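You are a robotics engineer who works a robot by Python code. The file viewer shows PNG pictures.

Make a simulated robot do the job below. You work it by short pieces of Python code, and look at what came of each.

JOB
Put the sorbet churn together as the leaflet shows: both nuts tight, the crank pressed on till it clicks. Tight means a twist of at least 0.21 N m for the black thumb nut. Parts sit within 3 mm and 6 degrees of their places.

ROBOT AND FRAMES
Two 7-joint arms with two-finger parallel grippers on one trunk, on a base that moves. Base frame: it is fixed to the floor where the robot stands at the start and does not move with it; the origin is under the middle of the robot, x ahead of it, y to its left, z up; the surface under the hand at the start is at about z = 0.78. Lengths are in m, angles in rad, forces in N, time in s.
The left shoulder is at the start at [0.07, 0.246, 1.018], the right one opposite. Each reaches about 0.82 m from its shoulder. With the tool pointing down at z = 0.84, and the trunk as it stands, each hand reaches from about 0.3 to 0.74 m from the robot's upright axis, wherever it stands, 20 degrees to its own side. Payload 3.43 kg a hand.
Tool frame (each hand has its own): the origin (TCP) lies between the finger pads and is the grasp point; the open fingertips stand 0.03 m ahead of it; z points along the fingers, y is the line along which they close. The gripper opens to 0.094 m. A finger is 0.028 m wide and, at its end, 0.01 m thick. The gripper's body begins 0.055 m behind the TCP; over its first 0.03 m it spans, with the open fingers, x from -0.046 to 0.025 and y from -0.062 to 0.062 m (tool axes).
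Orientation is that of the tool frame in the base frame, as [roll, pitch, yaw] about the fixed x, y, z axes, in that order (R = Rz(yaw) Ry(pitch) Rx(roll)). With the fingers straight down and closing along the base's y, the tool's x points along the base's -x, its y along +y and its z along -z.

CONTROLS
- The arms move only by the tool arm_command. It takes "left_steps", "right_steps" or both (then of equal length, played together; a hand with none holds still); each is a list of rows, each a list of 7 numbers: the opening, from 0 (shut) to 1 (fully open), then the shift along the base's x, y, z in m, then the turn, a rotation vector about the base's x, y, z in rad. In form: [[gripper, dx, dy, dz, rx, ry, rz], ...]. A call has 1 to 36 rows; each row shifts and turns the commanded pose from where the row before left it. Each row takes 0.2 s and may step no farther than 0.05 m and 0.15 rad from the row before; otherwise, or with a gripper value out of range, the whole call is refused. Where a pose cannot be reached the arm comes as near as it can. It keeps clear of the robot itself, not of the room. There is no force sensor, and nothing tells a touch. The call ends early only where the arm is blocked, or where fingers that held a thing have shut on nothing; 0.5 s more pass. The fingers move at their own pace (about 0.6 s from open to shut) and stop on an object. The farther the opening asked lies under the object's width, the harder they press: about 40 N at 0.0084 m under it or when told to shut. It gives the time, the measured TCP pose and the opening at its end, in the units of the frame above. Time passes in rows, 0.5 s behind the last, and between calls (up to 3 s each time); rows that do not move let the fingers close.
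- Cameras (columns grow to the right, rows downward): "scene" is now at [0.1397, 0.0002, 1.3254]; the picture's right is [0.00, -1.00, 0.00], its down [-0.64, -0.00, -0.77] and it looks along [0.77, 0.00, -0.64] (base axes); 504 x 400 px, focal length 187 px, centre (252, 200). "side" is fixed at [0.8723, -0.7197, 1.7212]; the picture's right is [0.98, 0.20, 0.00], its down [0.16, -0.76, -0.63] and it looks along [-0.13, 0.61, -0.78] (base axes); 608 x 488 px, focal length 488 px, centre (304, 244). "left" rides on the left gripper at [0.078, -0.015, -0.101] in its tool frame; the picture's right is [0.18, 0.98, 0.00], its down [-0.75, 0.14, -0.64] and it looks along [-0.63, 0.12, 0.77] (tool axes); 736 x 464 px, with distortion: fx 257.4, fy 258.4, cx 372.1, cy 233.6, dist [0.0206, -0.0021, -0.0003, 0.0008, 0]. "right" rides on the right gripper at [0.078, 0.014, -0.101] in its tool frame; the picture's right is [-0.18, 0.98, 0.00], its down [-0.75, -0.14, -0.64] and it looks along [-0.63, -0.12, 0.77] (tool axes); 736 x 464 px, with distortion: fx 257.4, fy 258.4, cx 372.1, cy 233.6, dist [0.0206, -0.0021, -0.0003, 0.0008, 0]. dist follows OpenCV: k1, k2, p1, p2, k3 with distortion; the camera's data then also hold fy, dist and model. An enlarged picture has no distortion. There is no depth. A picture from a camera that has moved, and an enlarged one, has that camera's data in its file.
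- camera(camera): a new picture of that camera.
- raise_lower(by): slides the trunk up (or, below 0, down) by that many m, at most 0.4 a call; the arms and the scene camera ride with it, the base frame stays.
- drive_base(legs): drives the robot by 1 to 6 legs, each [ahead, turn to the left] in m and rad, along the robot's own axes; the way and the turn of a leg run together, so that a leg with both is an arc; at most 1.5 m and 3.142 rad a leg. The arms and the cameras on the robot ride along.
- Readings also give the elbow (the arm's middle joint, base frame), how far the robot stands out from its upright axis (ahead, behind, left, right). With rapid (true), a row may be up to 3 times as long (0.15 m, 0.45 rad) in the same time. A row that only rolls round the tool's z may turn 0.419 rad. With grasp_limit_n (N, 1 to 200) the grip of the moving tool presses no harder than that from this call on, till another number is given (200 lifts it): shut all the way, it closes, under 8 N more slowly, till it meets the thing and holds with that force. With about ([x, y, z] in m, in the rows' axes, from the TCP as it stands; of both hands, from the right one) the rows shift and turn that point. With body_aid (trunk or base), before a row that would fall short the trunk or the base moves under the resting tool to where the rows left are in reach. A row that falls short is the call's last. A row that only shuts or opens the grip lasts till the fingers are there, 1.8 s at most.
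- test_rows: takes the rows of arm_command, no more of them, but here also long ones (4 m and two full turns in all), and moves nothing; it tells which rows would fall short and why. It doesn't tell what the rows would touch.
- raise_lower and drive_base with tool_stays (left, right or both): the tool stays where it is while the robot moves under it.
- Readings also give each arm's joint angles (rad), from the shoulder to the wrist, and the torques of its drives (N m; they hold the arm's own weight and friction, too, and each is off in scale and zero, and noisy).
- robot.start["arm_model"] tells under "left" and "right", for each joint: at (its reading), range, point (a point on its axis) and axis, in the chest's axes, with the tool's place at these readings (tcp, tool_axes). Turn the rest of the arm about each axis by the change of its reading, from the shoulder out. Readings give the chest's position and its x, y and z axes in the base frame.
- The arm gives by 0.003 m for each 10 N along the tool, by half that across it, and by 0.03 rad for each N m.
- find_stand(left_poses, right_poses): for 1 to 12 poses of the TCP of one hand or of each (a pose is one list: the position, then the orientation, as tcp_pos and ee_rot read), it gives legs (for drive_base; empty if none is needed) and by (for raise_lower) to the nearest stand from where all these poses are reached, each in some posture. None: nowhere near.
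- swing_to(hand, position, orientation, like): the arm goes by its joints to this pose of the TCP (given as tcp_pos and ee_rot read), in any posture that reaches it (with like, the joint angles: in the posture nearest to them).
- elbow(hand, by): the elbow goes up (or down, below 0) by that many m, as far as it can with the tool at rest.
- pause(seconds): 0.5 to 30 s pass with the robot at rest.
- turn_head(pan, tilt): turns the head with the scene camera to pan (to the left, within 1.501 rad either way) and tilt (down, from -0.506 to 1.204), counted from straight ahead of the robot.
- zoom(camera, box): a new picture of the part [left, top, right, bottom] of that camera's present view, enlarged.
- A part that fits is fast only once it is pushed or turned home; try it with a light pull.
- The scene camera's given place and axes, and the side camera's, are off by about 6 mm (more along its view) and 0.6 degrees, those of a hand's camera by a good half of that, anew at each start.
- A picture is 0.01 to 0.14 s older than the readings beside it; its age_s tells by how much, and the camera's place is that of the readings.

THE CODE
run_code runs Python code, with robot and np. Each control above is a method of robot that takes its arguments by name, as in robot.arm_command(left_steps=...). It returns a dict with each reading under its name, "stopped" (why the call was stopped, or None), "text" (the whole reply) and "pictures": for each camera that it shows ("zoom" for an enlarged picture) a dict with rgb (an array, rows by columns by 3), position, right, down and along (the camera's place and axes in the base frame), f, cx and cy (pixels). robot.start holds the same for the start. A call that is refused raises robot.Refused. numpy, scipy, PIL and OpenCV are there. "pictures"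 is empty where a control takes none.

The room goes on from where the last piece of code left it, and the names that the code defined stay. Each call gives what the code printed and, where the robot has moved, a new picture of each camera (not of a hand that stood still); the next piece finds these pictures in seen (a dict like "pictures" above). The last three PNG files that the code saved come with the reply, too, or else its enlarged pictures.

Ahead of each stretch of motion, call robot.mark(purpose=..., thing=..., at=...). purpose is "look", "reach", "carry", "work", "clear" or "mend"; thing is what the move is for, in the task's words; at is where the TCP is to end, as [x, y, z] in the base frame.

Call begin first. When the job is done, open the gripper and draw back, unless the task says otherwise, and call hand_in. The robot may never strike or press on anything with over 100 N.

Request:
begin()

```text
The code runs in /workdir/runs/start0.
clock: 0.0
left_tcp_pos: [0.4344, 0.168, 1.0181]
left_ee_rot: [3.141, -0.001, -3.141]
left_gripper_width: 0.0936
left_joint angles: [2.96, 0.311, 0.438, 1.878, 0.052, -1.482, 0.956]
left_joint torques: [9.11, -0.81, 2.9, -7.16, -0.06, -0.05, -0.05]
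left_elbow: [0.1467, 0.3224, 1.2855]
right_tcp_pos: [0.3829, -0.1806, 1.0329]
right_ee_rot: [-3.14, 0.0, 3.141]
right_gripper_width: 0.0941
right_joint angles: [2.723, 0.824, 0.937, 2.037, 1.723, 1.895, -2.791]
right_joint torques: [9.62, -2.59, 7.08, -4.41, -0.04, 0.13, -0.06]
right_elbow: [0.1728, -0.4427, 1.2081]
trunk travel left (down, up): [-0.598, 0.242]
robot x, y, heading: [0.0018, 0.0009, 0.002]
stands out: [0.494, 0.272, 0.392, 0.519]
chest position: [-0.0001, -0.0006, 1.0187]
chest axes: [[1.0, 0.0, -0.0001], [0.0, 1.0, 0.0], [0.0001, 0.0, 1.0]]
head pan, tilt: [0.003, 0.696]
at 0 s; pictures: scene, right, left, side
```

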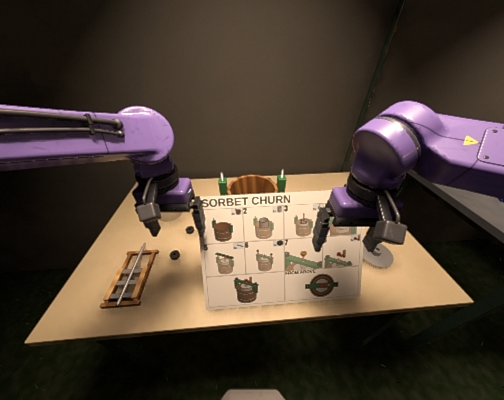

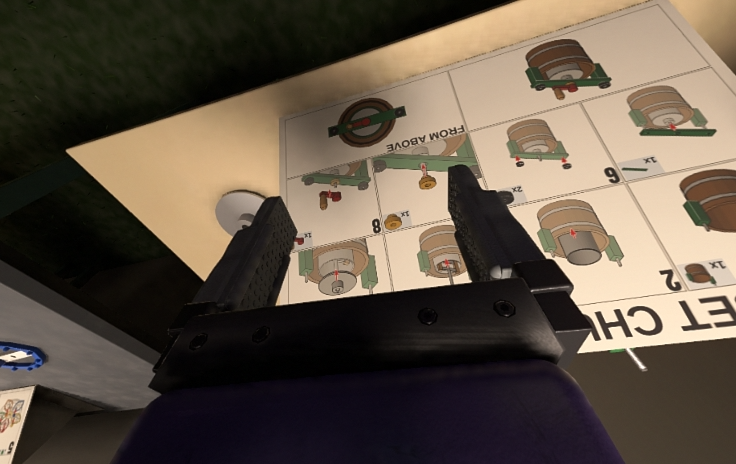

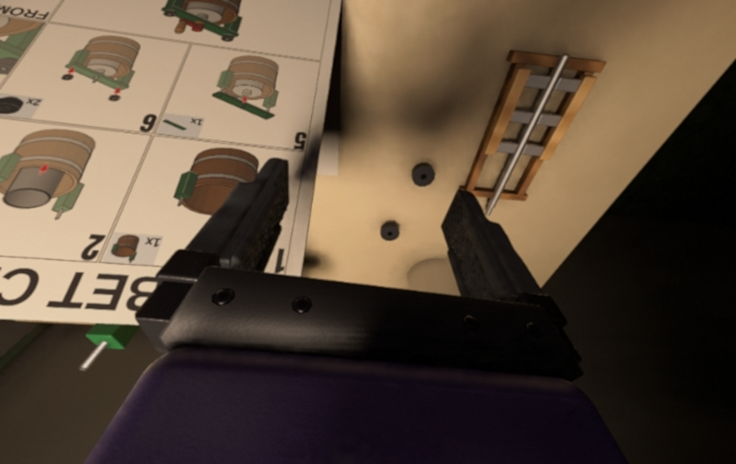

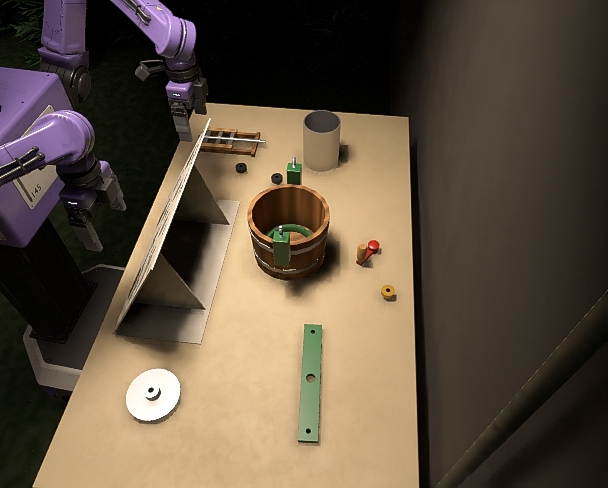

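```python
from PIL import Image
import cv2
print(robot.start.keys())
print(robot.start['arm_model'])
def save(p,name,rot=0,scale=1):
    a=p['rgb'] if isinstance(p,dict) else p
    im=Image.fromarray(np.asarray(a).astype(np.uint8))
    if rot: im=im.rotate(rot,expand=True)
    if scale!=1: im=im.resize((int(im.width*scale),int(im.height*scale)),Image.LANCZOS)
    im.save(name)
z=robot.zoom(camera='scene',box=[195,185,370,315])
print(z['text']); p=z['pictures']['zoom']; print({k:(v if k!='rgb' else v.shape) for k,v in p.items()})
```

```text
dict_keys(['stopped', 'text', 'clock', 'left_tcp_pos', 'left_ee_rot', 'left_gripper_width', 'left_joint angles', 'left_joint torques', 'left_elbow', 'right_tcp_pos', 'right_ee_rot', 'right_gripper_width', 'right_joint angles', 'right_joint torques', 'right_elbow', 'trunk travel left (down, up)', 'robot x, y, heading', 'stands out', 'chest position', 'chest axes', 'head pan, tilt', 'pictures', 'arm_model'])
{'left': {'at': [2.96008, 0.31067, 0.4386, 1.87745, 0.05184, -1.48126, 0.95696], 'range': [[-1.15192, 2.96706], [-0.40143, 2.56563], [-2.56563, 2.56563], [0.03491, 2.51327], [-2.86234, 2.86234], [-2.86234, 2.86234], [-3.00197, 3.00197]], 'point': [[0.0699, 0.1771, 0.0001], [0.0699, 0.2463, 0.0001], [0.0848, 0.2729, 0.0814], [0.1467, 0.3229, 0.2702], [0.2475, 0.2768, 0.2624], [0.4338, 0.1681, 0.1904], [0.4339, 0.1681, 0.1354]], 'axis': [[0.0, -1.0, 0.0], [-0.9836, 0.0, 0.1804], [-0.1718, -0.3058, -0.9365], [0.3677, 0.862, -0.3489], [-0.8194, 0.4778, 0.3167], [-0.7081, -0.4988, 0.4998], [-0.0006, 0.0001, 1.0]], 'slides': [False, False, False, False, False, False, False], 'tcp': [0.434, 0.1681, 0.0004], 'tool_axes': [[-1.0, -0.0001, -0.0006], [-0.0001, 1.0, -0.0001], [0.0006, -0.0001, -1.0]]}, 'right': {'at': [2.72202, 0.82414, 0.93672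, 2.03645, 1.72229, 1.89473, -2.79043], 'range': [[-1.15192, 2.96706], [-0.40143, 2.56563], [-2.56563, 2.56563], [0.03491, 2.51327], [-2.86234, 2.86234], [-2.86234, 2.86234], [-3.00197, 3.00197]], 'point': [[0.0699, -0.177, 0.0001], [0.0699, -0.2462, 0.0001], [0.0939, -0.31, 0.054], [0.1732, -0.4425, 0.1886], [0.2524, -0.3671, 0.2077], [0.3831, -0.181, 0.2051], [0.3831, -0.181, 0.1501]], 'axis': [[0.0, -1.0, 0.0], [0.9133, 0.0, -0.4073], [0.2766, -0.734, 0.6203], [-0.5587, 0.4024, 0.7252], [0.5745, 0.8184, -0.0116], [-0.2978, 0.8131, -0.5002], [0.0001, -0.0001, -1.0]], 'slides': [False, False, False, False, False, False, False], 'tcp': [0.3831, -0.181, 0.0151], 'tool_axes': [[-1.0, 0.0001, -0.0001], [0.0001, 1.0, -0.0001], [0.0001, -0.0001, -1.0]]}}
2.88 times; it has an f, cx and cy of its own
{'position': array([1.3970e-01, 2.0000e-04, 1.3254e+00]), 'right': array([ 0.0027, -1.    ,  0.    ]), 'down': array([-0.6415, -0.0017, -0.7671]), 'along': array([ 0.7671,  0.0021, -0.6415]), 'f': 538.9, 'cx': 164.2, 'cy': 56.0, 'age_s': 0.045, 'rgb': (400, 504, 3)}
at 0 s; pictures: 002_zoom.png
```

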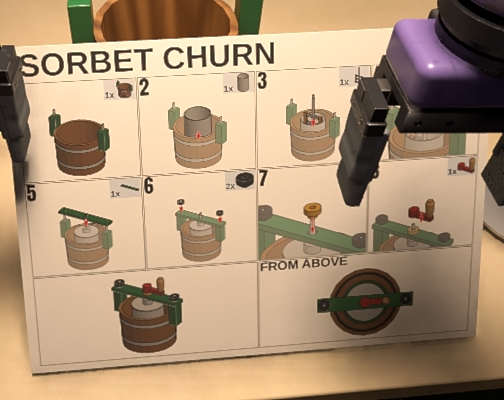

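```python
def zm(cam,box):
    return robot.zoom(camera=cam,box=box)['pictures']['zoom']
def grid(ims,cols):
    ims=[np.asarray(i) for i in ims]
    h=max(i.shape[0] for i in ims); w=max(i.shape[1] for i in ims)
    rows=(len(ims)+cols-1)//cols
    o=np.zeros((rows*h,cols*w,3),np.uint8)
    for k,i in enumerate(ims):
        o[(k//cols)*h:(k//cols)*h+i.shape[0],(k%cols)*w:(k%cols)*w+i.shape[1]]=i
    return o
boxes=[[200,205,250,245],[240,203,290,243],[280,200,330,240],[315,200,365,240],[200,240,250,280],[240,238,290,278],[280,236,330,276],[315,233,365,273]]
ims=[zm('scene',b)['rgb'] for b in boxes]
save(grid(ims[:4],2),'a.png'); save(grid(ims[4:],2),'b.png')
ims=[zm('scene',b)['rgb'] for b in [[222,270,272,310],[297,265,347,305]]]
save(grid(ims,2),'c.png')
```

```text
at 0 s; pictures: a.png, b.png, c.png
```

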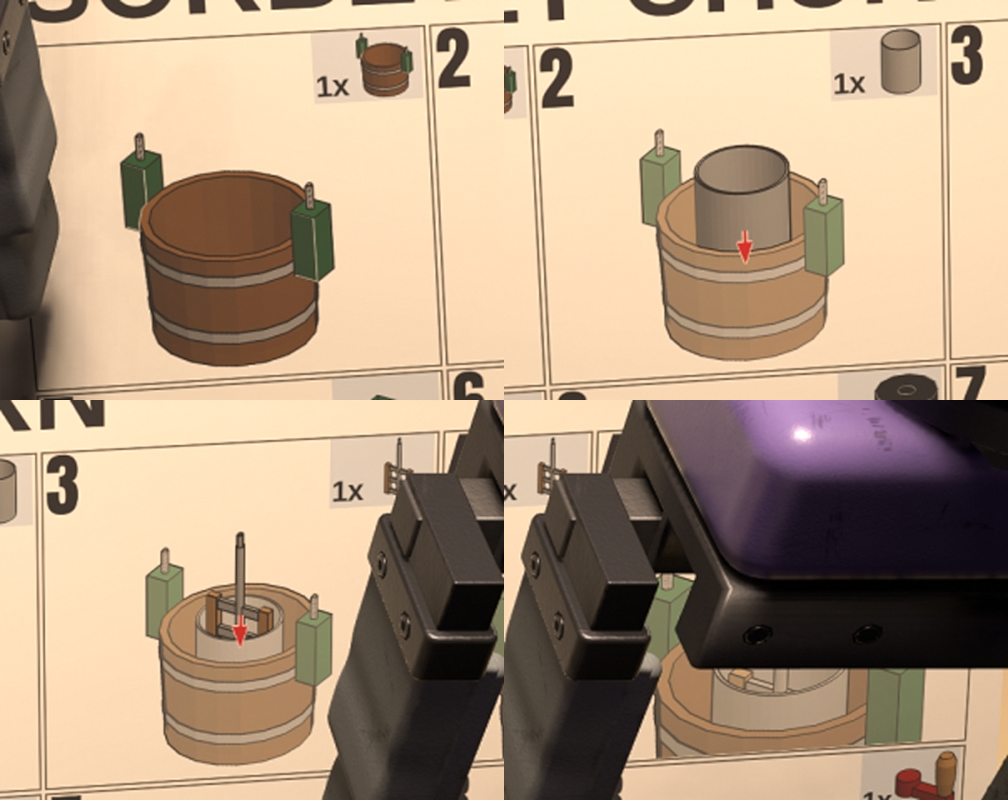

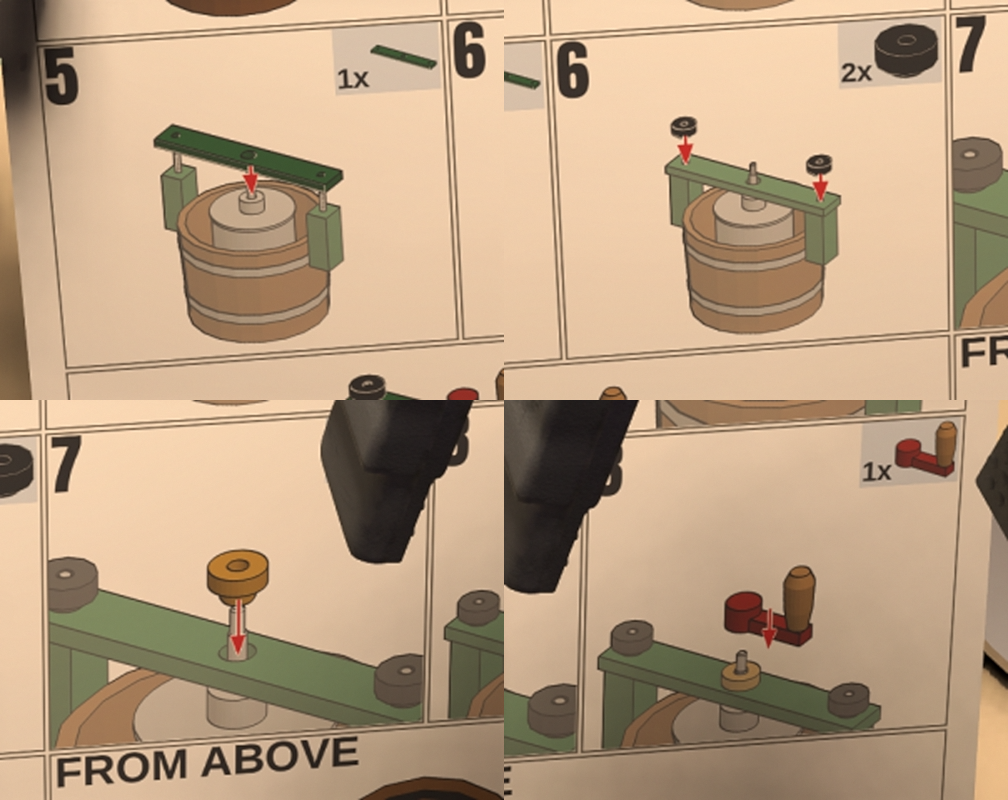

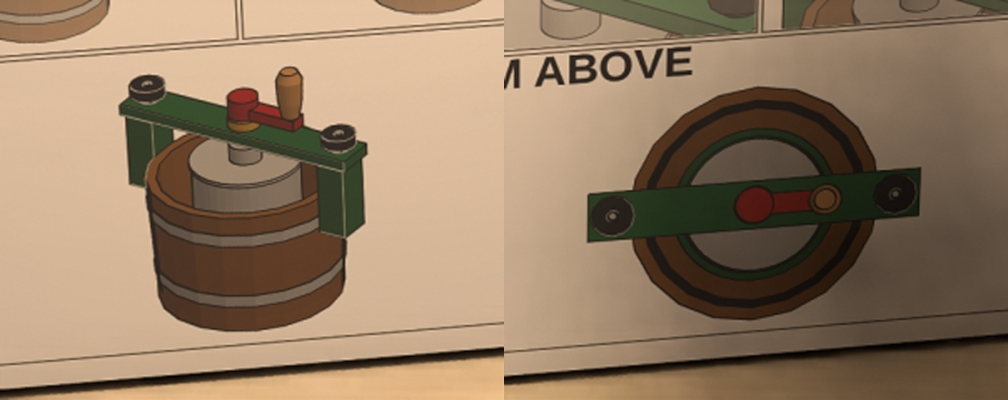

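```python
ims=[np.rot90(zm('right',b)['rgb'],2) for b in [[280,225,400,305],[380,205,500,285],[280,160,400,240],[370,140,490,230]]]
save(grid(ims,2),'a.png')
ims=[zm('side',b)['rgb'] for b in [[240,145,340,285],[185,105,290,190],[290,100,360,180],[340,230,410,310]]]
save(grid(ims,2),'b.png')
ims=[zm('side',b)['rgb'] for b in [[110,360,200,430],[260,315,360,450]]]+[zm('left',b)['rgb'] for b in [[440,40,640,220],[360,150,460,250]]]
save(grid(ims,2),'c.png')
```

```text
at 0 s; pictures: a.png, b.png, c.png
```

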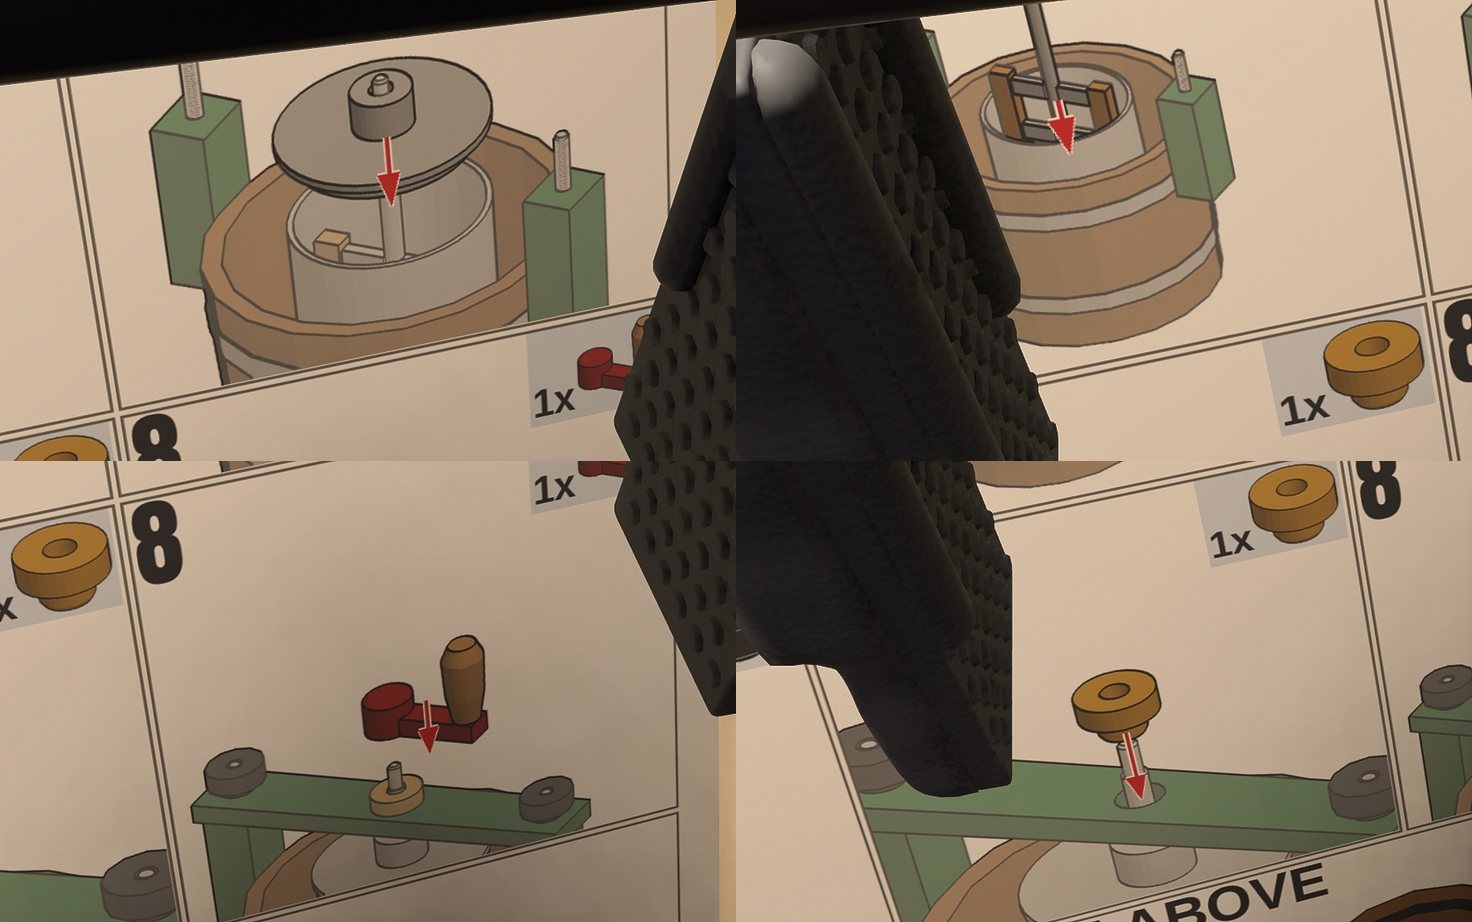

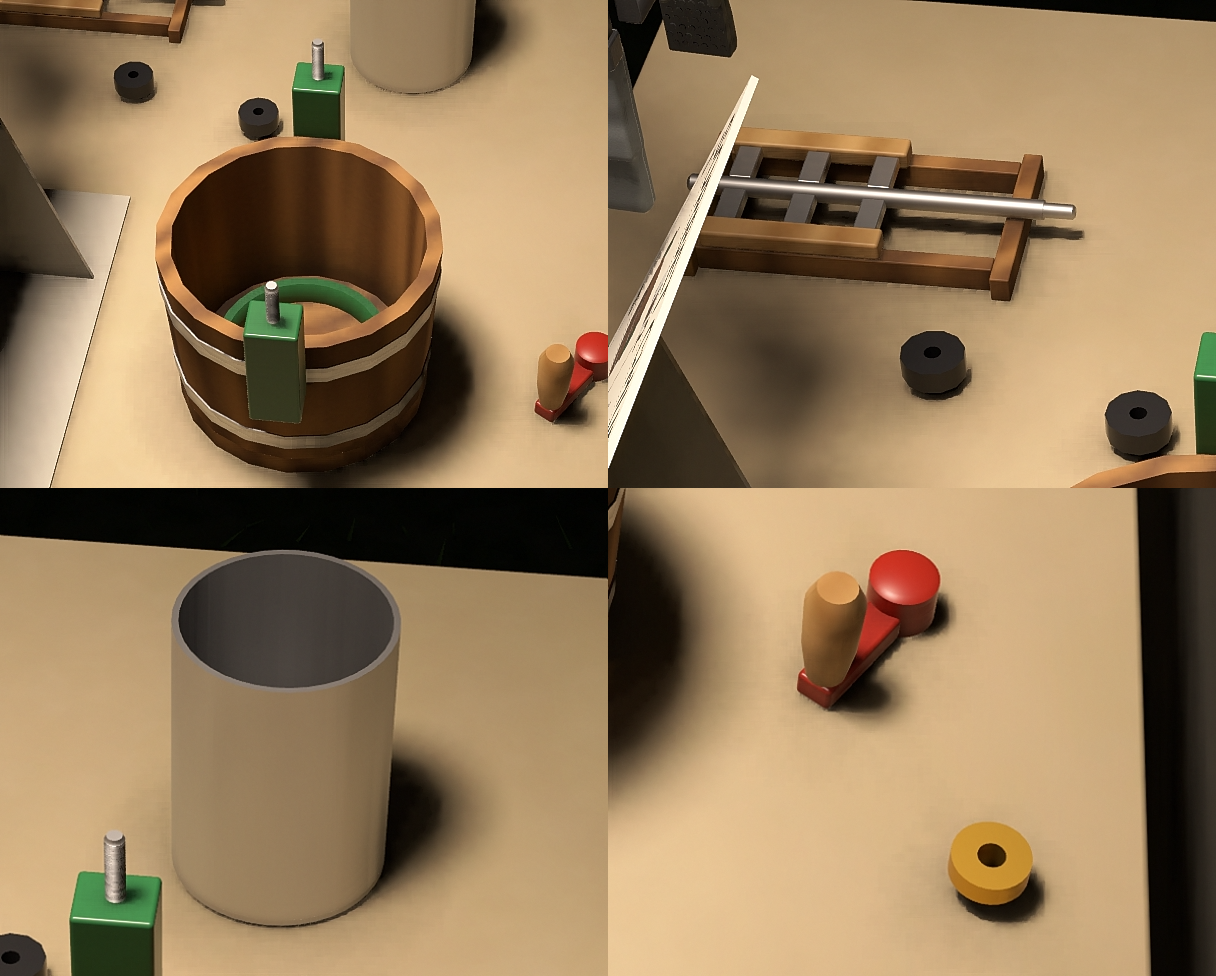

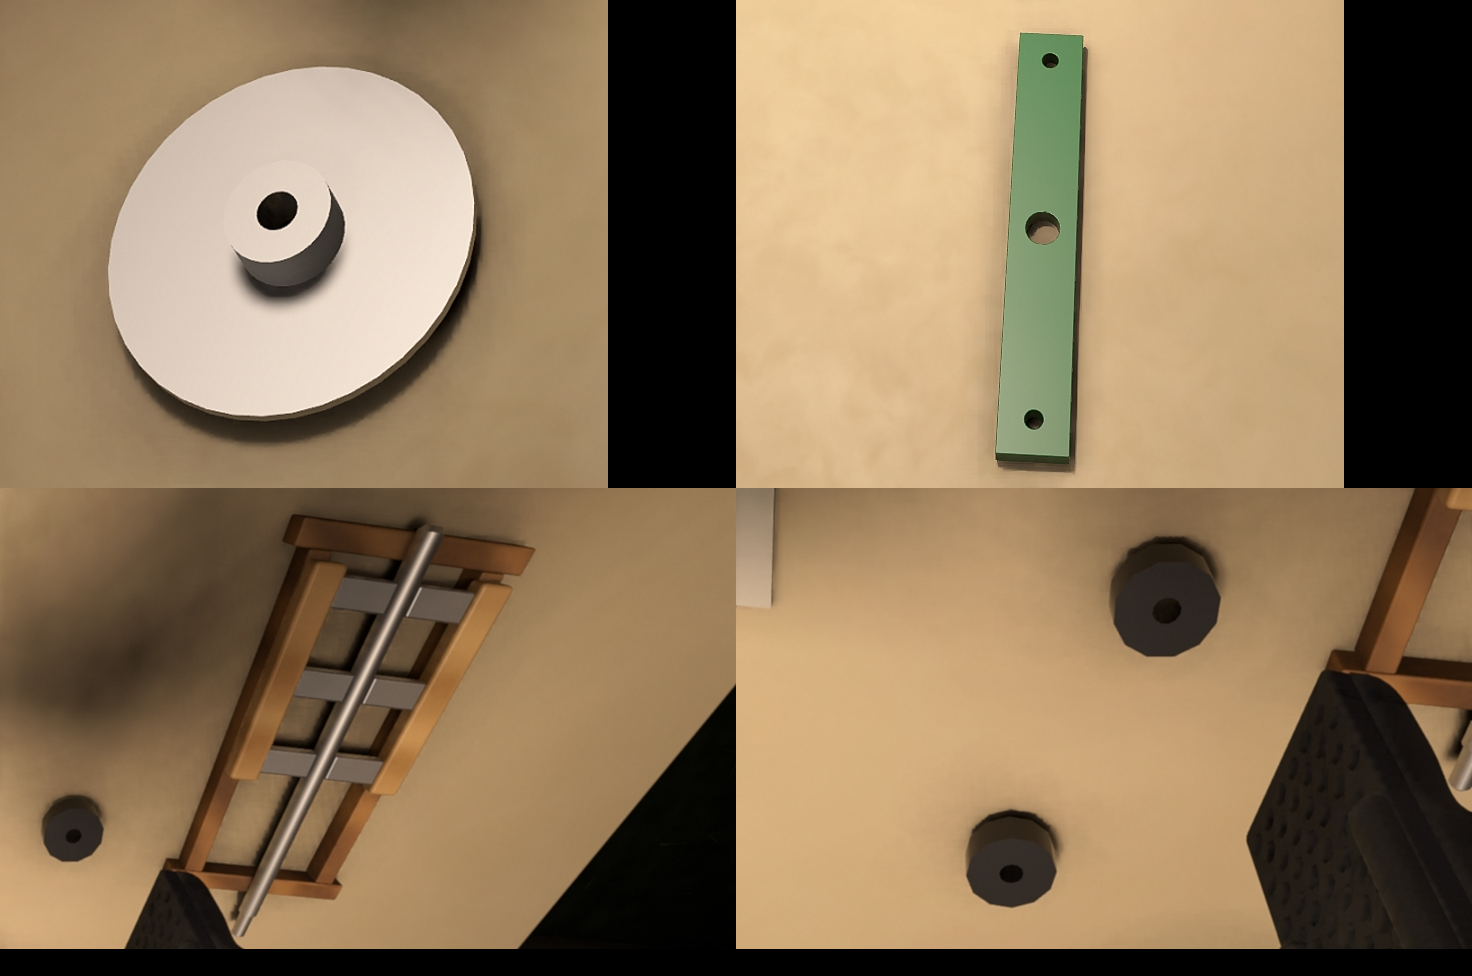

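```python
from scipy.spatial.transform import Rotation as Rot
from scipy.optimize import least_squares
np.set_printoptions(precision=4,suppress=True,linewidth=160)
S0=robot.start['pictures']
for k,p in S0.items(): print(k,{a:(v if a!='rgb' else v.shape) for a,v in p.items()})
def camR(p): return np.array([p['right'],p['down'],p['along']],float).T
def ray(p,u,v):
    if p.get('dist') is not None and np.any(p.get('dist')):
        K=np.array([[p['f'],0,p['cx']],[0,p.get('fy',p['f']),p['cy']],[0,0,1]])
        x,y=cv2.undistortPoints(np.array([[[u,v]]],float),K,np.array(p['dist'],float))[0,0]
    else:
        x=(u-p['cx'])/p['f']; y=(v-p['cy'])/p.get('fy',p['f'])
    d=camR(p)@np.array([x,y,1.]); return np.array(p['position'],float),d/np.linalg.norm(d)
def onz(p,u,v,z):
    o,d=ray(p,u,v); return o+d*(z-o[2])/d[2]
def proj(p,X):
    X=np.atleast_2d(X); c=(X-np.array(p['position']))@camR(p)
    if p.get('dist') is not None and np.any(p.get('dist')):
        K=np.array([[p['f'],0,p['cx']],[0,p.get('fy',p['f']),p['cy']],[0,0,1]])
        return cv2.projectPoints(c,np.zeros(3),np.zeros(3),K,np.array(p['dist'],float))[0][:,0]
    return np.c_[c[:,0]/c[:,2]*p['f']+p['cx'],c[:,1]/c[:,2]*p.get('fy',p['f'])+p['cy']]
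def tri(*rays):
    A=np.zeros((3,3));b=np.zeros(3)
    for o,d in rays:
        M=np.eye(3)-np.outer(d,d);A+=M;b+=M@o
    X=np.linalg.solve(A,b)
    return X,[round(float(np.linalg.norm(np.cross(X-o,d))),4) for o,d in rays]
def ticks(a,step=50):
    a=np.ascontiguousarray(a['rgb'] if isinstance(a,dict) else a).copy()
    for x in range(0,a.shape[1],step):
        cv2.line(a,(x,0),(x,6),(0,255,255),1)
        if x%100==0: cv2.putText(a,str(x),(x+2,16),0,0.35,(0,255,255),1)
    for y in range(0,a.shape[0],step):
        cv2.line(a,(0,y),(6,y),(0,255,255),1)
        if y%100==0: cv2.putText(a,str(y),(8,y+4),0,0.35,(0,255,255),1)
    return a
sd=S0['side']
for n,(u,v,z) in dict(can=(321,160,.78),nut1=(241,166,.80),nut2=(277,176,.80),lid=(153,395,.79),bridge=(311,378,.79),crank=(373,244,.80),bush=(388,290,.80),tub=(289,258,.78),d1=(200,137,.80),d2=(265,142,.80),leaf1=(116,333,.78),leaf2=(200,343,.78),leaf3=(239,201,.78)).items(): print(n,onz(sd,u,v,z))
Z={}
Z['sc1']=zm('scene',[210,160,294,226]); Z['sd1']=zm('side',[235,150,345,240]); Z['l1']=zm('left',[60,310,160,380])
save(ticks(Z['sc1']),'a.png');save(ticks(Z['sd1']),'b.png');save(ticks(Z['l1']),'c.png')
```

```text
scene {'position': array([0.1397, 0.0002, 1.3254]), 'right': array([ 0.0027, -1.    ,  0.    ]), 'down': array([-0.6415, -0.0017, -0.7671]), 'along': array([ 0.7671,  0.0021, -0.6415]), 'f': 187.1, 'cx': 252.0, 'cy': 200.0, 'age_s': 0.045, 'rgb': (400, 504, 3)}
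right {'position': array([ 0.3059, -0.1658,  1.1326]), 'right': array([ 0.1837,  0.983 , -0.0014]), 'down': array([ 0.7526, -0.1397,  0.6435]), 'along': array([ 0.6323, -0.1193, -0.7655]), 'f': 257.4, 'cx': 372.1, 'cy': 233.6, 'fy': 258.4, 'dist': array([ 0.0206, -0.0021, -0.0003,  0.0008,  0.    ]), 'model': 'radial', 'age_s': 0.02, 'rgb': (464, 736, 3)}
left {'position': array([0.3575, 0.1523, 1.1185]), 'right': array([-0.1864,  0.9825,  0.    ]), 'down': array([0.7537, 0.143 , 0.6415]), 'along': array([ 0.6302,  0.1197, -0.7671]), 'f': 257.4, 'cx': 372.1, 'cy': 233.6, 'fy': 258.4, 'dist': array([ 0.0206, -0.0021, -0.0003,  0.0008,  0.    ]), 'model': 'radial', 'age_s': 0.029, 'rgb': (464, 736, 3)}
side {'position': array([ 0.8723, -0.7197,  1.7212]), 'right': array([0.9792, 0.2027, 0.    ]), 'down': array([ 0.1578, -0.7621, -0.628 ]), 'along': array([-0.1273,  0.615 , -0.7782]), 'f': 488.1, 'cx': 304.0, 'cy': 244.0, 'age_s': 0.098, 'rgb': (488, 608, 3)}
can [0.7033 0.3382 0.78  ]
nut1 [0.4933 0.246  0.8   ]
nut2 [0.601  0.2272 0.8   ]
lid [ 0.5071 -0.4166  0.79  ]
bridge [ 0.8038 -0.3194  0.79  ]
crank [0.8855 0.0422 0.8   ]
bush [ 0.934  -0.0838  0.8   ]
tub [ 0.6916 -0.0259  0.78  ]
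d1 [0.3394 0.3429 0.8   ]
d2 [0.5327 0.3597 0.8   ]
leaf1 [ 0.3708 -0.3001  0.78  ]
leaf2 [ 0.5564 -0.2861  0.78  ]
leaf3 [0.5187 0.1333 0.78  ]
at 0 s; pictures: a.png, b.png, c.png
```

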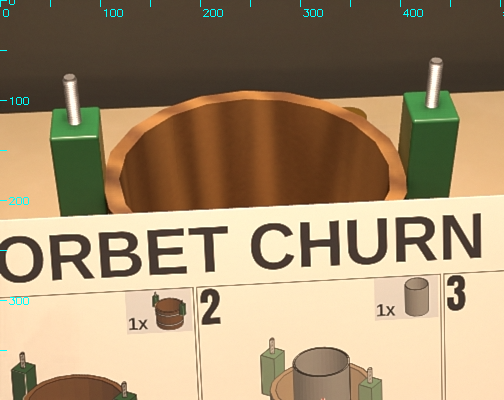

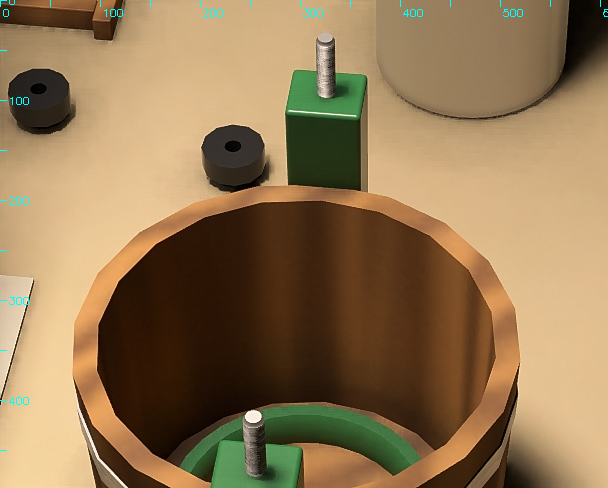

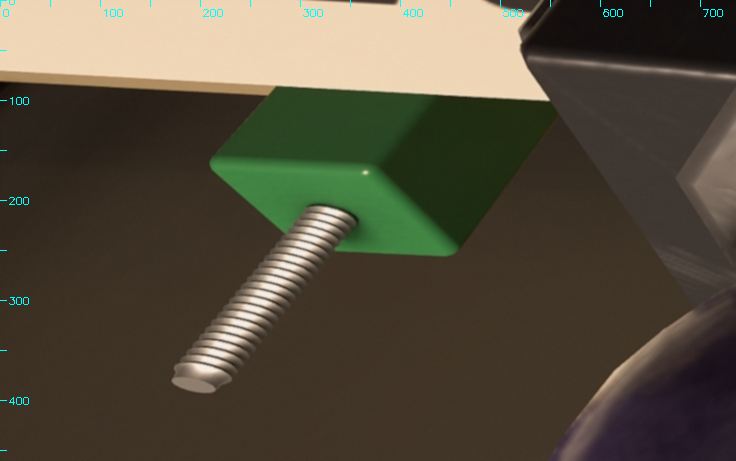

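```python
print('Ltop',tri(ray(Z['sc1'],69.5,76),ray(Z['sd1'],325,38)))
print('Lbase',tri(ray(Z['sc1'],74,123),ray(Z['sd1'],326,94)))
print('Rtop',tri(ray(Z['sc1'],436,60),ray(Z['sd1'],253,417)))
print('Rbase',tri(ray(Z['sc1'],431,106),ray(Z['sd1'],258,473)))
print('Rtop+left',tri(ray(Z['sc1'],436,60),ray(Z['sd1'],253,417),ray(Z['l1'],194,385)))
Z['r1']=zm('right',[590,325,690,395])
save(ticks(Z['r1']),'a.png')
print('leaf TL',tri(ray(S0['scene'],200,197),ray(sd,211,119)))
print('leaf BR',tri(ray(S0['scene'],361,298),ray(sd,116,333)))
print('leaf BL',onz(S0['scene'],206,310,.78))
Z['sd2']=zm('side',[90,105,260,350]); save(ticks(Z['sd2']),'b.png')
Z['sc2']=zm('scene',[85,220,205,315]); save(ticks(Z['sc2']),'c.png')
```

```text
Ltop (array([0.6802, 0.1019, 0.9917]), [0.0028, 0.0028])
Lbase (array([0.6801, 0.1025, 0.9602]), [0.0029, 0.0029])
Rtop (array([ 0.6996, -0.106 ,  0.9909]), [0.0029, 0.0029])
Rbase (array([ 0.7004, -0.1063,  0.9593]), [0.0028, 0.0028])
Rtop+left (array([ 0.7019, -0.1041,  0.9916]), [0.0002, 0.0058, 0.0057])
leaf TL (array([0.4847, 0.1245, 1.0458]), [0.0001, 0.0001])
leaf BR (array([ 0.3682, -0.3018,  0.7795]), [0.003, 0.003])
leaf BL [0.334  0.1235 0.78  ]
at 0 s; pictures: a.png, b.png, c.png
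```

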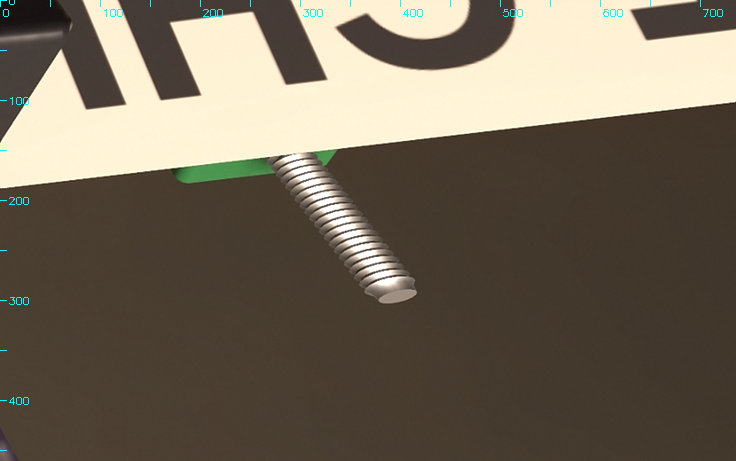

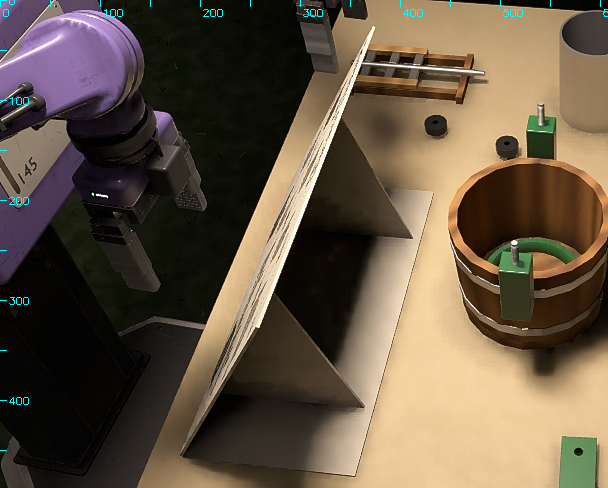

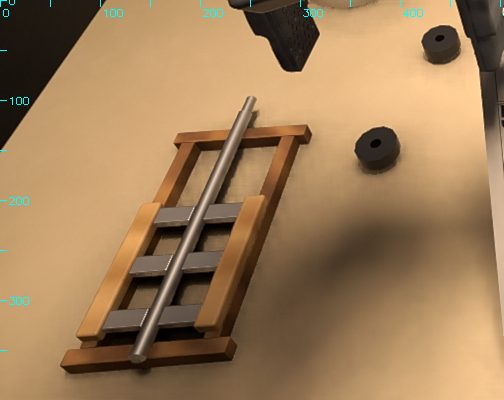

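```python
p=zm('side',[0,180,200,440]); a=(np.clip((p['rgb']/255.)**0.5,0,1)*255).astype(np.uint8); Z['base']=p; save(ticks(a),'a.png',scale=1.5)
a=(np.clip((S0['scene']['rgb']/255.)**0.45,0,1)*255).astype(np.uint8); save(ticks(a),'b.png',scale=2)
for uv in [(25,343),(473,302),(133,182)]: print(onz(S0['scene'],*uv,.78))
for uv in [(408,117),(418,487),(35,487),(100,330),(210,104)]: print(onz(sd,*uv,.78))
D=[np.pi,0,np.pi]
for n,kw in dict(can=dict(left_poses=[[.70,.335,.93]+D,[.69,0,1.1]+D,[.69,0,.93]+D]),bush=dict(right_poses=[[.934,-.084,.81]+D,[.69,0,1.0]+D]),bridge=dict(right_poses=[[.80,-.32,.81]+D,[.69,0,1.0]+D]),crank=dict(left_poses=[[.885,.04,.81]+D,[.69,0,1.0]+D])).items():
    print(n,robot.find_stand(**kw)['text'])
```

```text
[0.2612 0.5395 0.78  ]
[ 0.3562 -0.6071  0.78  ]
[0.9343 0.6134 0.78  ]
[0.934  0.5915 0.78  ]
[ 1.0276 -0.4756  0.78  ]
[ 0.3646 -0.6128  0.78  ]
[ 0.3336 -0.3004  0.78  ]
[0.304  0.5307 0.78  ]
can legs: [[0.0, -0.588], [0.2704, 0.0], [0.0, 0.588]]
by: 0.0
bush legs: [[0.0, -0.588], [0.2704, 0.0], [0.0, 1.635]]
by: 0.1
bridge legs: [[0.225, 0.0]]
by: 0.0
crank legs: [[0.0, -0.321], [0.2372, 0.0], [0.0, -0.202]]
by: 0.1
at 0 s; pictures: scene, side, a.png, b.png
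```

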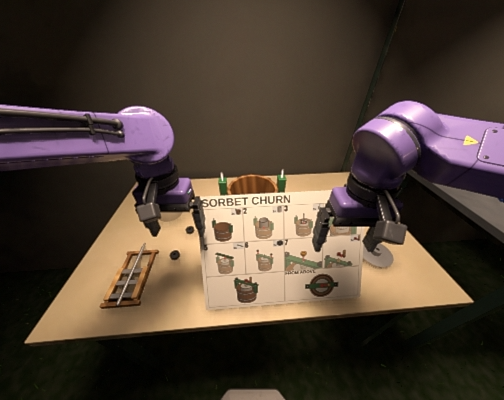

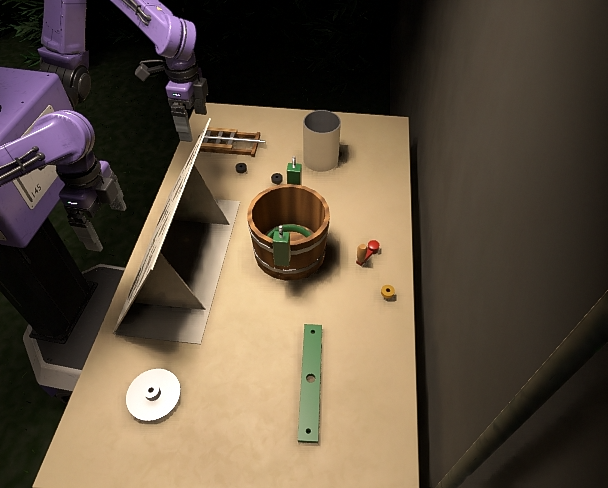

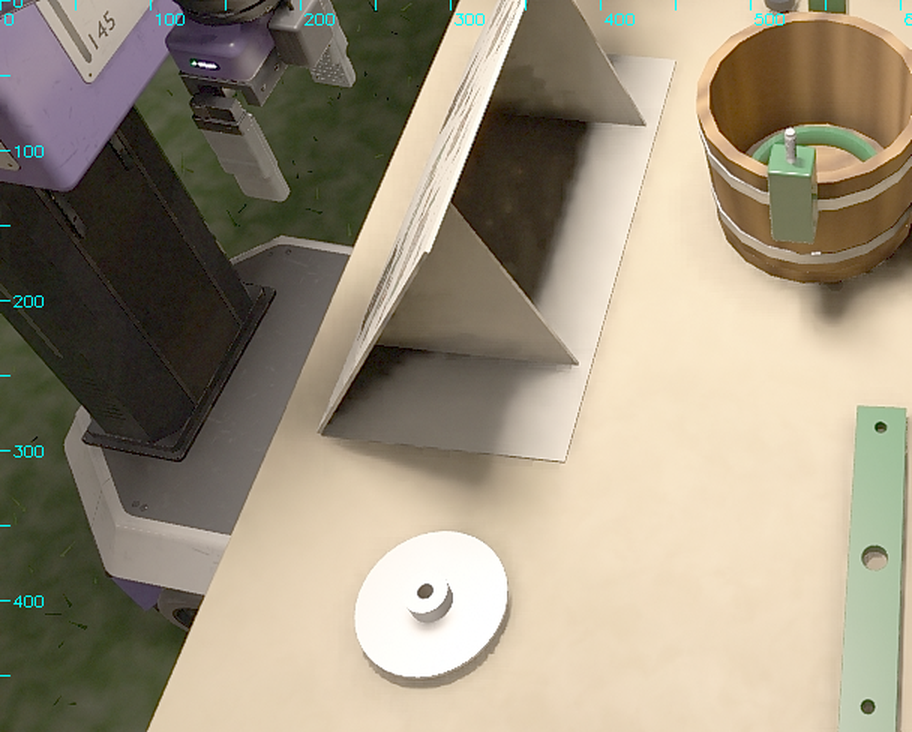

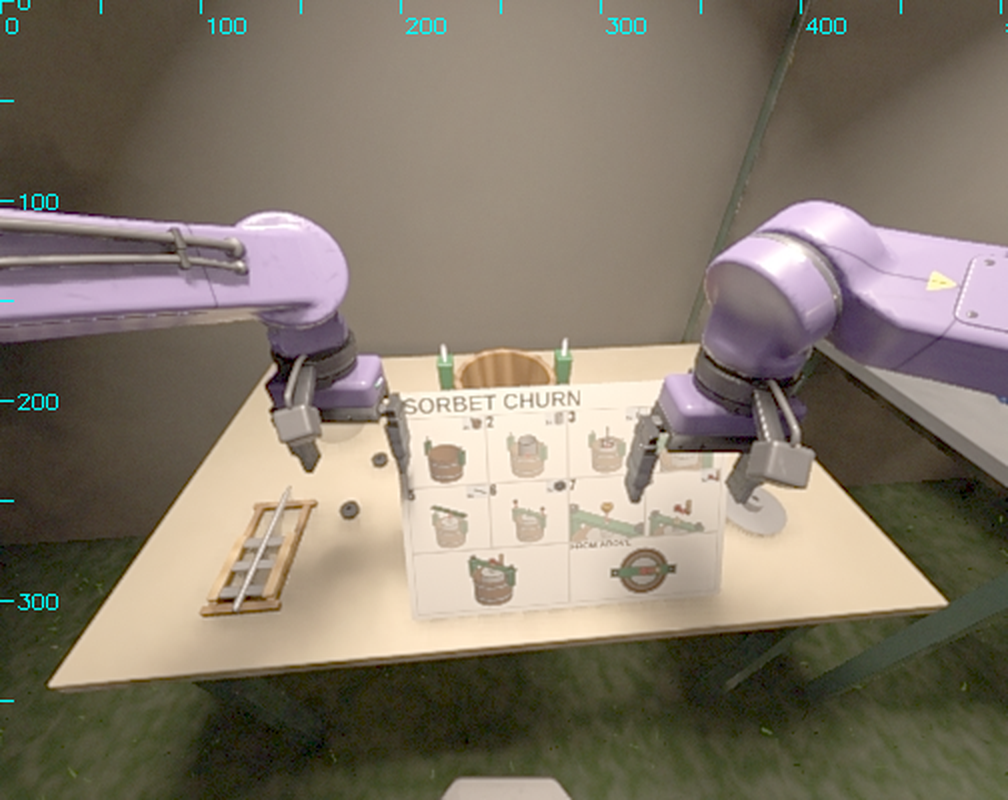

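```python
p=Z['base']
for z in [.15,.2,.25,.3,.35]:
    print(z,onz(p,182/1.5,458/1.5,z),onz(p,275/1.5,290/1.5,z),onz(p,85/1.5,438/1.5,z),onz(S0['scene'],252,389,z))
for z in [.7,.75,.8,.85,.9,.95]: print(z,onz(p,70/1.5,190/1.5,z))
p=zm('side',[0,0,230,270]); Z['chest']=p; save(ticks(p),'a.png',scale=1.5)
Z['can']=zm('side',[272,100,373,181]); save(ticks(Z['can']),'b.png',scale=2)
Z['tub']=zm('side',[225,175,360,285]); save(ticks(Z['tub']),'c.png',scale=2)
```

```text
0.15 [-0.1268 -0.0922  0.15  ] [-0.1303  0.1687  0.15  ] [-0.2622 -0.0915  0.15  ] [0.2385 0.0005 0.15  ]
0.2 [-0.095  -0.1122  0.2   ] [-0.0984  0.1404  0.2   ] [-0.2261 -0.1114  0.2   ] [0.2343 0.0005 0.2   ]
0.25 [-0.0632 -0.1322  0.25  ] [-0.0665  0.1121  0.25  ] [-0.19   -0.1314  0.25  ] [0.2301 0.0005 0.25  ]
0.3 [-0.0314 -0.1521  0.3   ] [-0.0346  0.0839  0.3   ] [-0.1539 -0.1514  0.3   ] [0.2259 0.0005 0.3   ]
0.35 [ 0.0004 -0.1721  0.35  ] [-0.0027  0.0556  0.35  ] [-0.1178 -0.1714  0.35  ] [0.2217 0.0005 0.35  ]
0.7 [-0.023  -0.0757  0.7   ]
0.75 [ 0.0209 -0.1072  0.75  ]
0.8 [ 0.0647 -0.1387  0.8   ]
0.85 [ 0.1085 -0.1703  0.85  ]
0.9 [ 0.1524 -0.2018  0.9   ]
0.95 [ 0.1962 -0.2333  0.95  ]
at 0 s; pictures: a.png, b.png, c.png
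```

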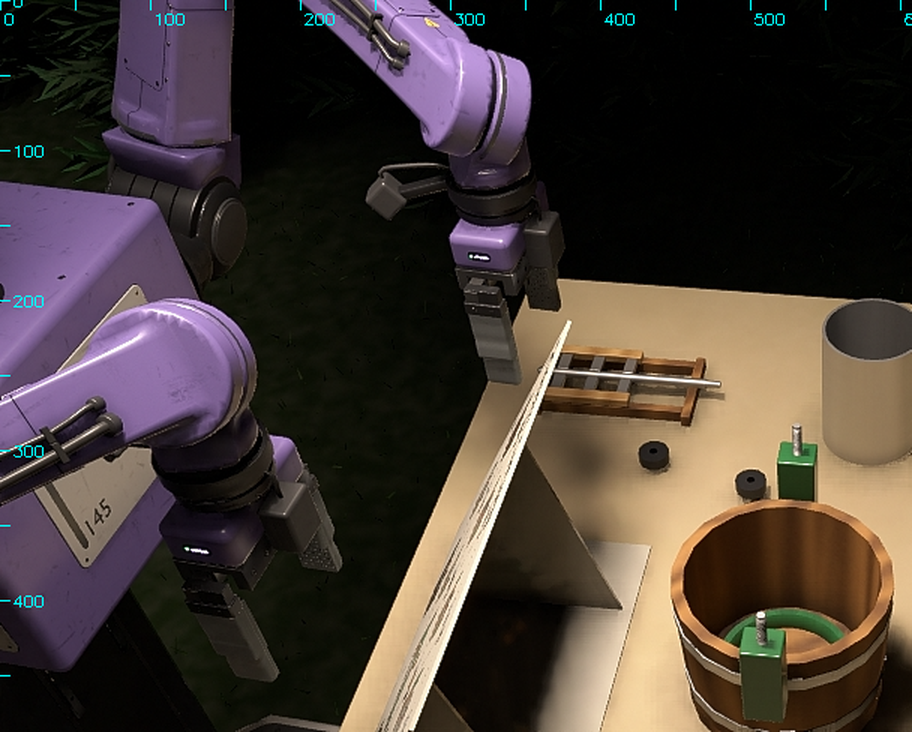

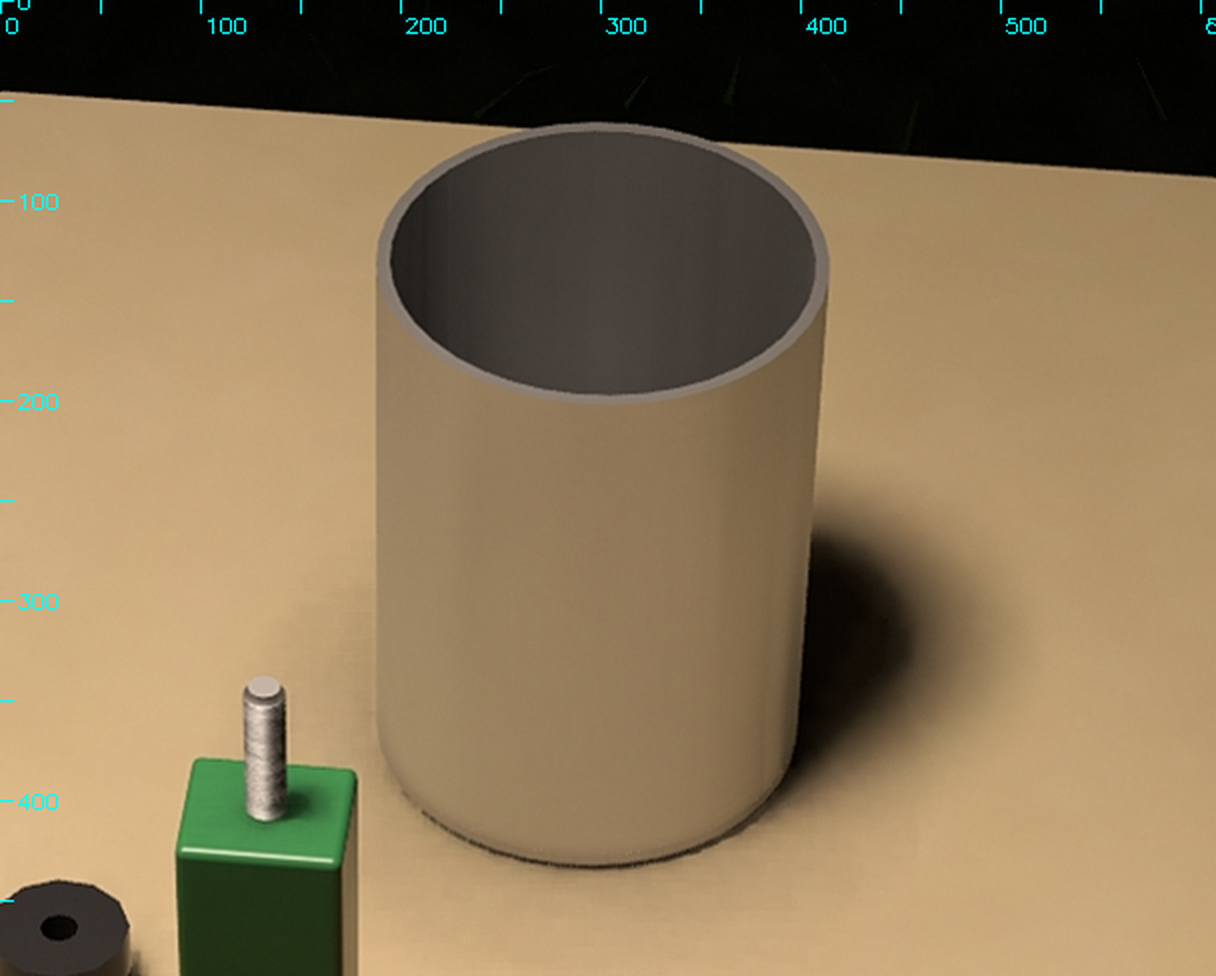

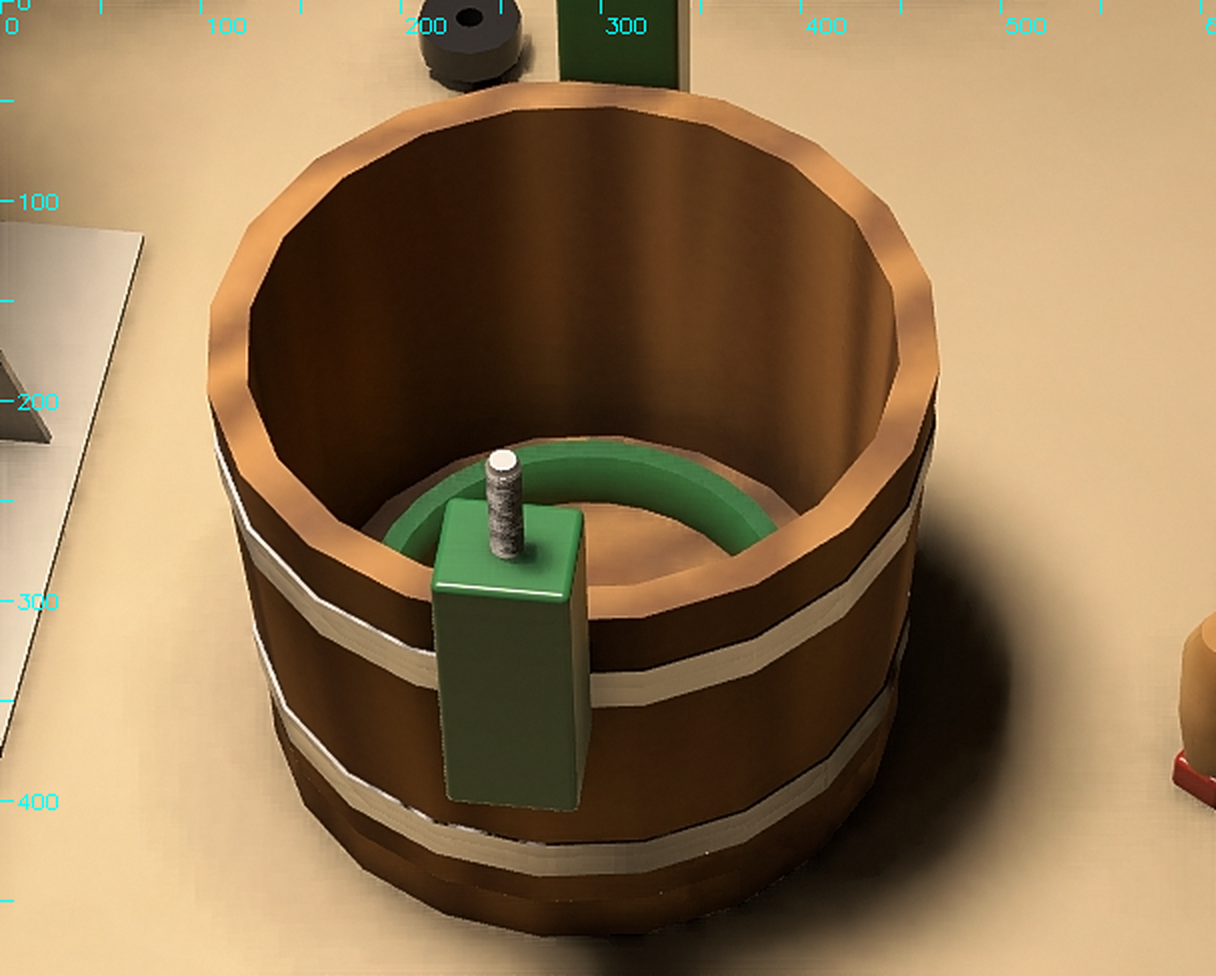

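```python
import time, os
print(os.cpu_count())
print('legs',onz(S0['scene'],158,373,0),onz(S0['scene'],350,349,0))
for z in [1.05,1.1,1.15]: print(z,onz(Z['chest'],155/1.5,200/1.5,z))
AM=robot.start['arm_model']
def rodr(a,t):
    K=np.array([[0,-a[2],a[1]],[a[2],0,-a[0]],[-a[1],a[0],0]]); return np.eye(3)+np.sin(t)*K+(1-np.cos(t))*K@K
ARM={h:dict(at=np.array(m['at']),rng=np.array(m['range']),pt=np.array(m['point']),ax=np.array([np.array(a)/np.linalg.norm(a) for a in m['axis']]),tcp=np.array(m['tcp']),R=np.array(m['tool_axes']).T) for h,m in AM.items()}
def fk(h,q):
    m=ARM[h];R=np.eye(3);t=np.zeros(3);P=[];A=[]
    for i in range(7):
        P.append(R@m['pt'][i]+t);A.append(R@m['ax'][i])
        Ri=rodr(m['ax'][i],q[i]-m['at'][i]); t=t+R@(m['pt'][i]-Ri@m['pt'][i]); R=R@Ri
    return R@m['tcp']+t,R@m['R'],np.array(P),np.array(A)
def ik(h,p,R,q0,it=60):
    m=ARM[h];q=np.array(q0,float);lo,hi=m['rng'].T
    for k in range(it):
        x,Rx,P,A=fk(h,q)
        e=np.r_[p-x,0.3*cv2.Rodrigues(R@Rx.T)[0].ravel()]
        if np.linalg.norm(e)<2e-4: break
        J=np.r_[np.cross(A,x-P).T,0.3*A.T]
        free=np.ones(7,bool)
        for _ in range(3):
            Jf=J*free; dq=Jf.T@np.linalg.solve(Jf@Jf.T+1e-4*np.eye(6),e)
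            bad=((q<=lo+1e-6)&(dq<0))|((q>=hi-1e-6)&(dq>0))
            if not bad.any(): break
            free&=~bad
        s=np.abs(dq).max()
        if s>0.3: dq*=0.3/s
        q=np.clip(q+dq,lo,hi)
    return q,np.linalg.norm(e)
Rz=lambda a:rodr([0,0,1],a); Ry=lambda a:rodr([0,1,0],a); Rx=lambda a:rodr([1,0,0],a)
R0=np.diag([-1.,1,-1]); rad=np.radians; deg=np.degrees
def down(yaw): return Rz(rad(yaw))@R0
# can
p=Z['can']
for z in [.91,.92,.93]:
    pts=np.array([onz(p,u/2,v/2,z) for u,v in [(377,262),(829,265),(600,122),(605,404)]]);print(z,pts)
print(onz(p,597/2,866/2,.78))
t=time.time(); _=zm('side',[0,0,100,80]); print(time.time()-t)
```

```text
2
legs [0.309  0.4937 0.    ] [ 0.4124 -0.5533  0.    ]
1.05 [0.059  0.2145 1.05  ]
1.1 [0.1196 0.1449 1.1   ]
1.15 [0.1802 0.0753 1.15  ]
0.91 [[0.6526 0.3328 0.91  ]
 [0.7511 0.3521 0.91  ]
 [0.6918 0.3934 0.91  ]
 [0.7111 0.2943 0.91  ]]
0.92 [[0.6553 0.3199 0.92  ]
 [0.7526 0.3389 0.92  ]
 [0.6941 0.3797 0.92  ]
 [0.7131 0.2818 0.92  ]]
0.93 [[0.658  0.3069 0.93  ]
 [0.7541 0.3257 0.93  ]
 [0.6963 0.366  0.93  ]
 [0.7151 0.2693 0.93  ]]
[0.714  0.2894 0.78  ]
0.586125373840332
at 0 s; pictures: 040_zoom.png
```

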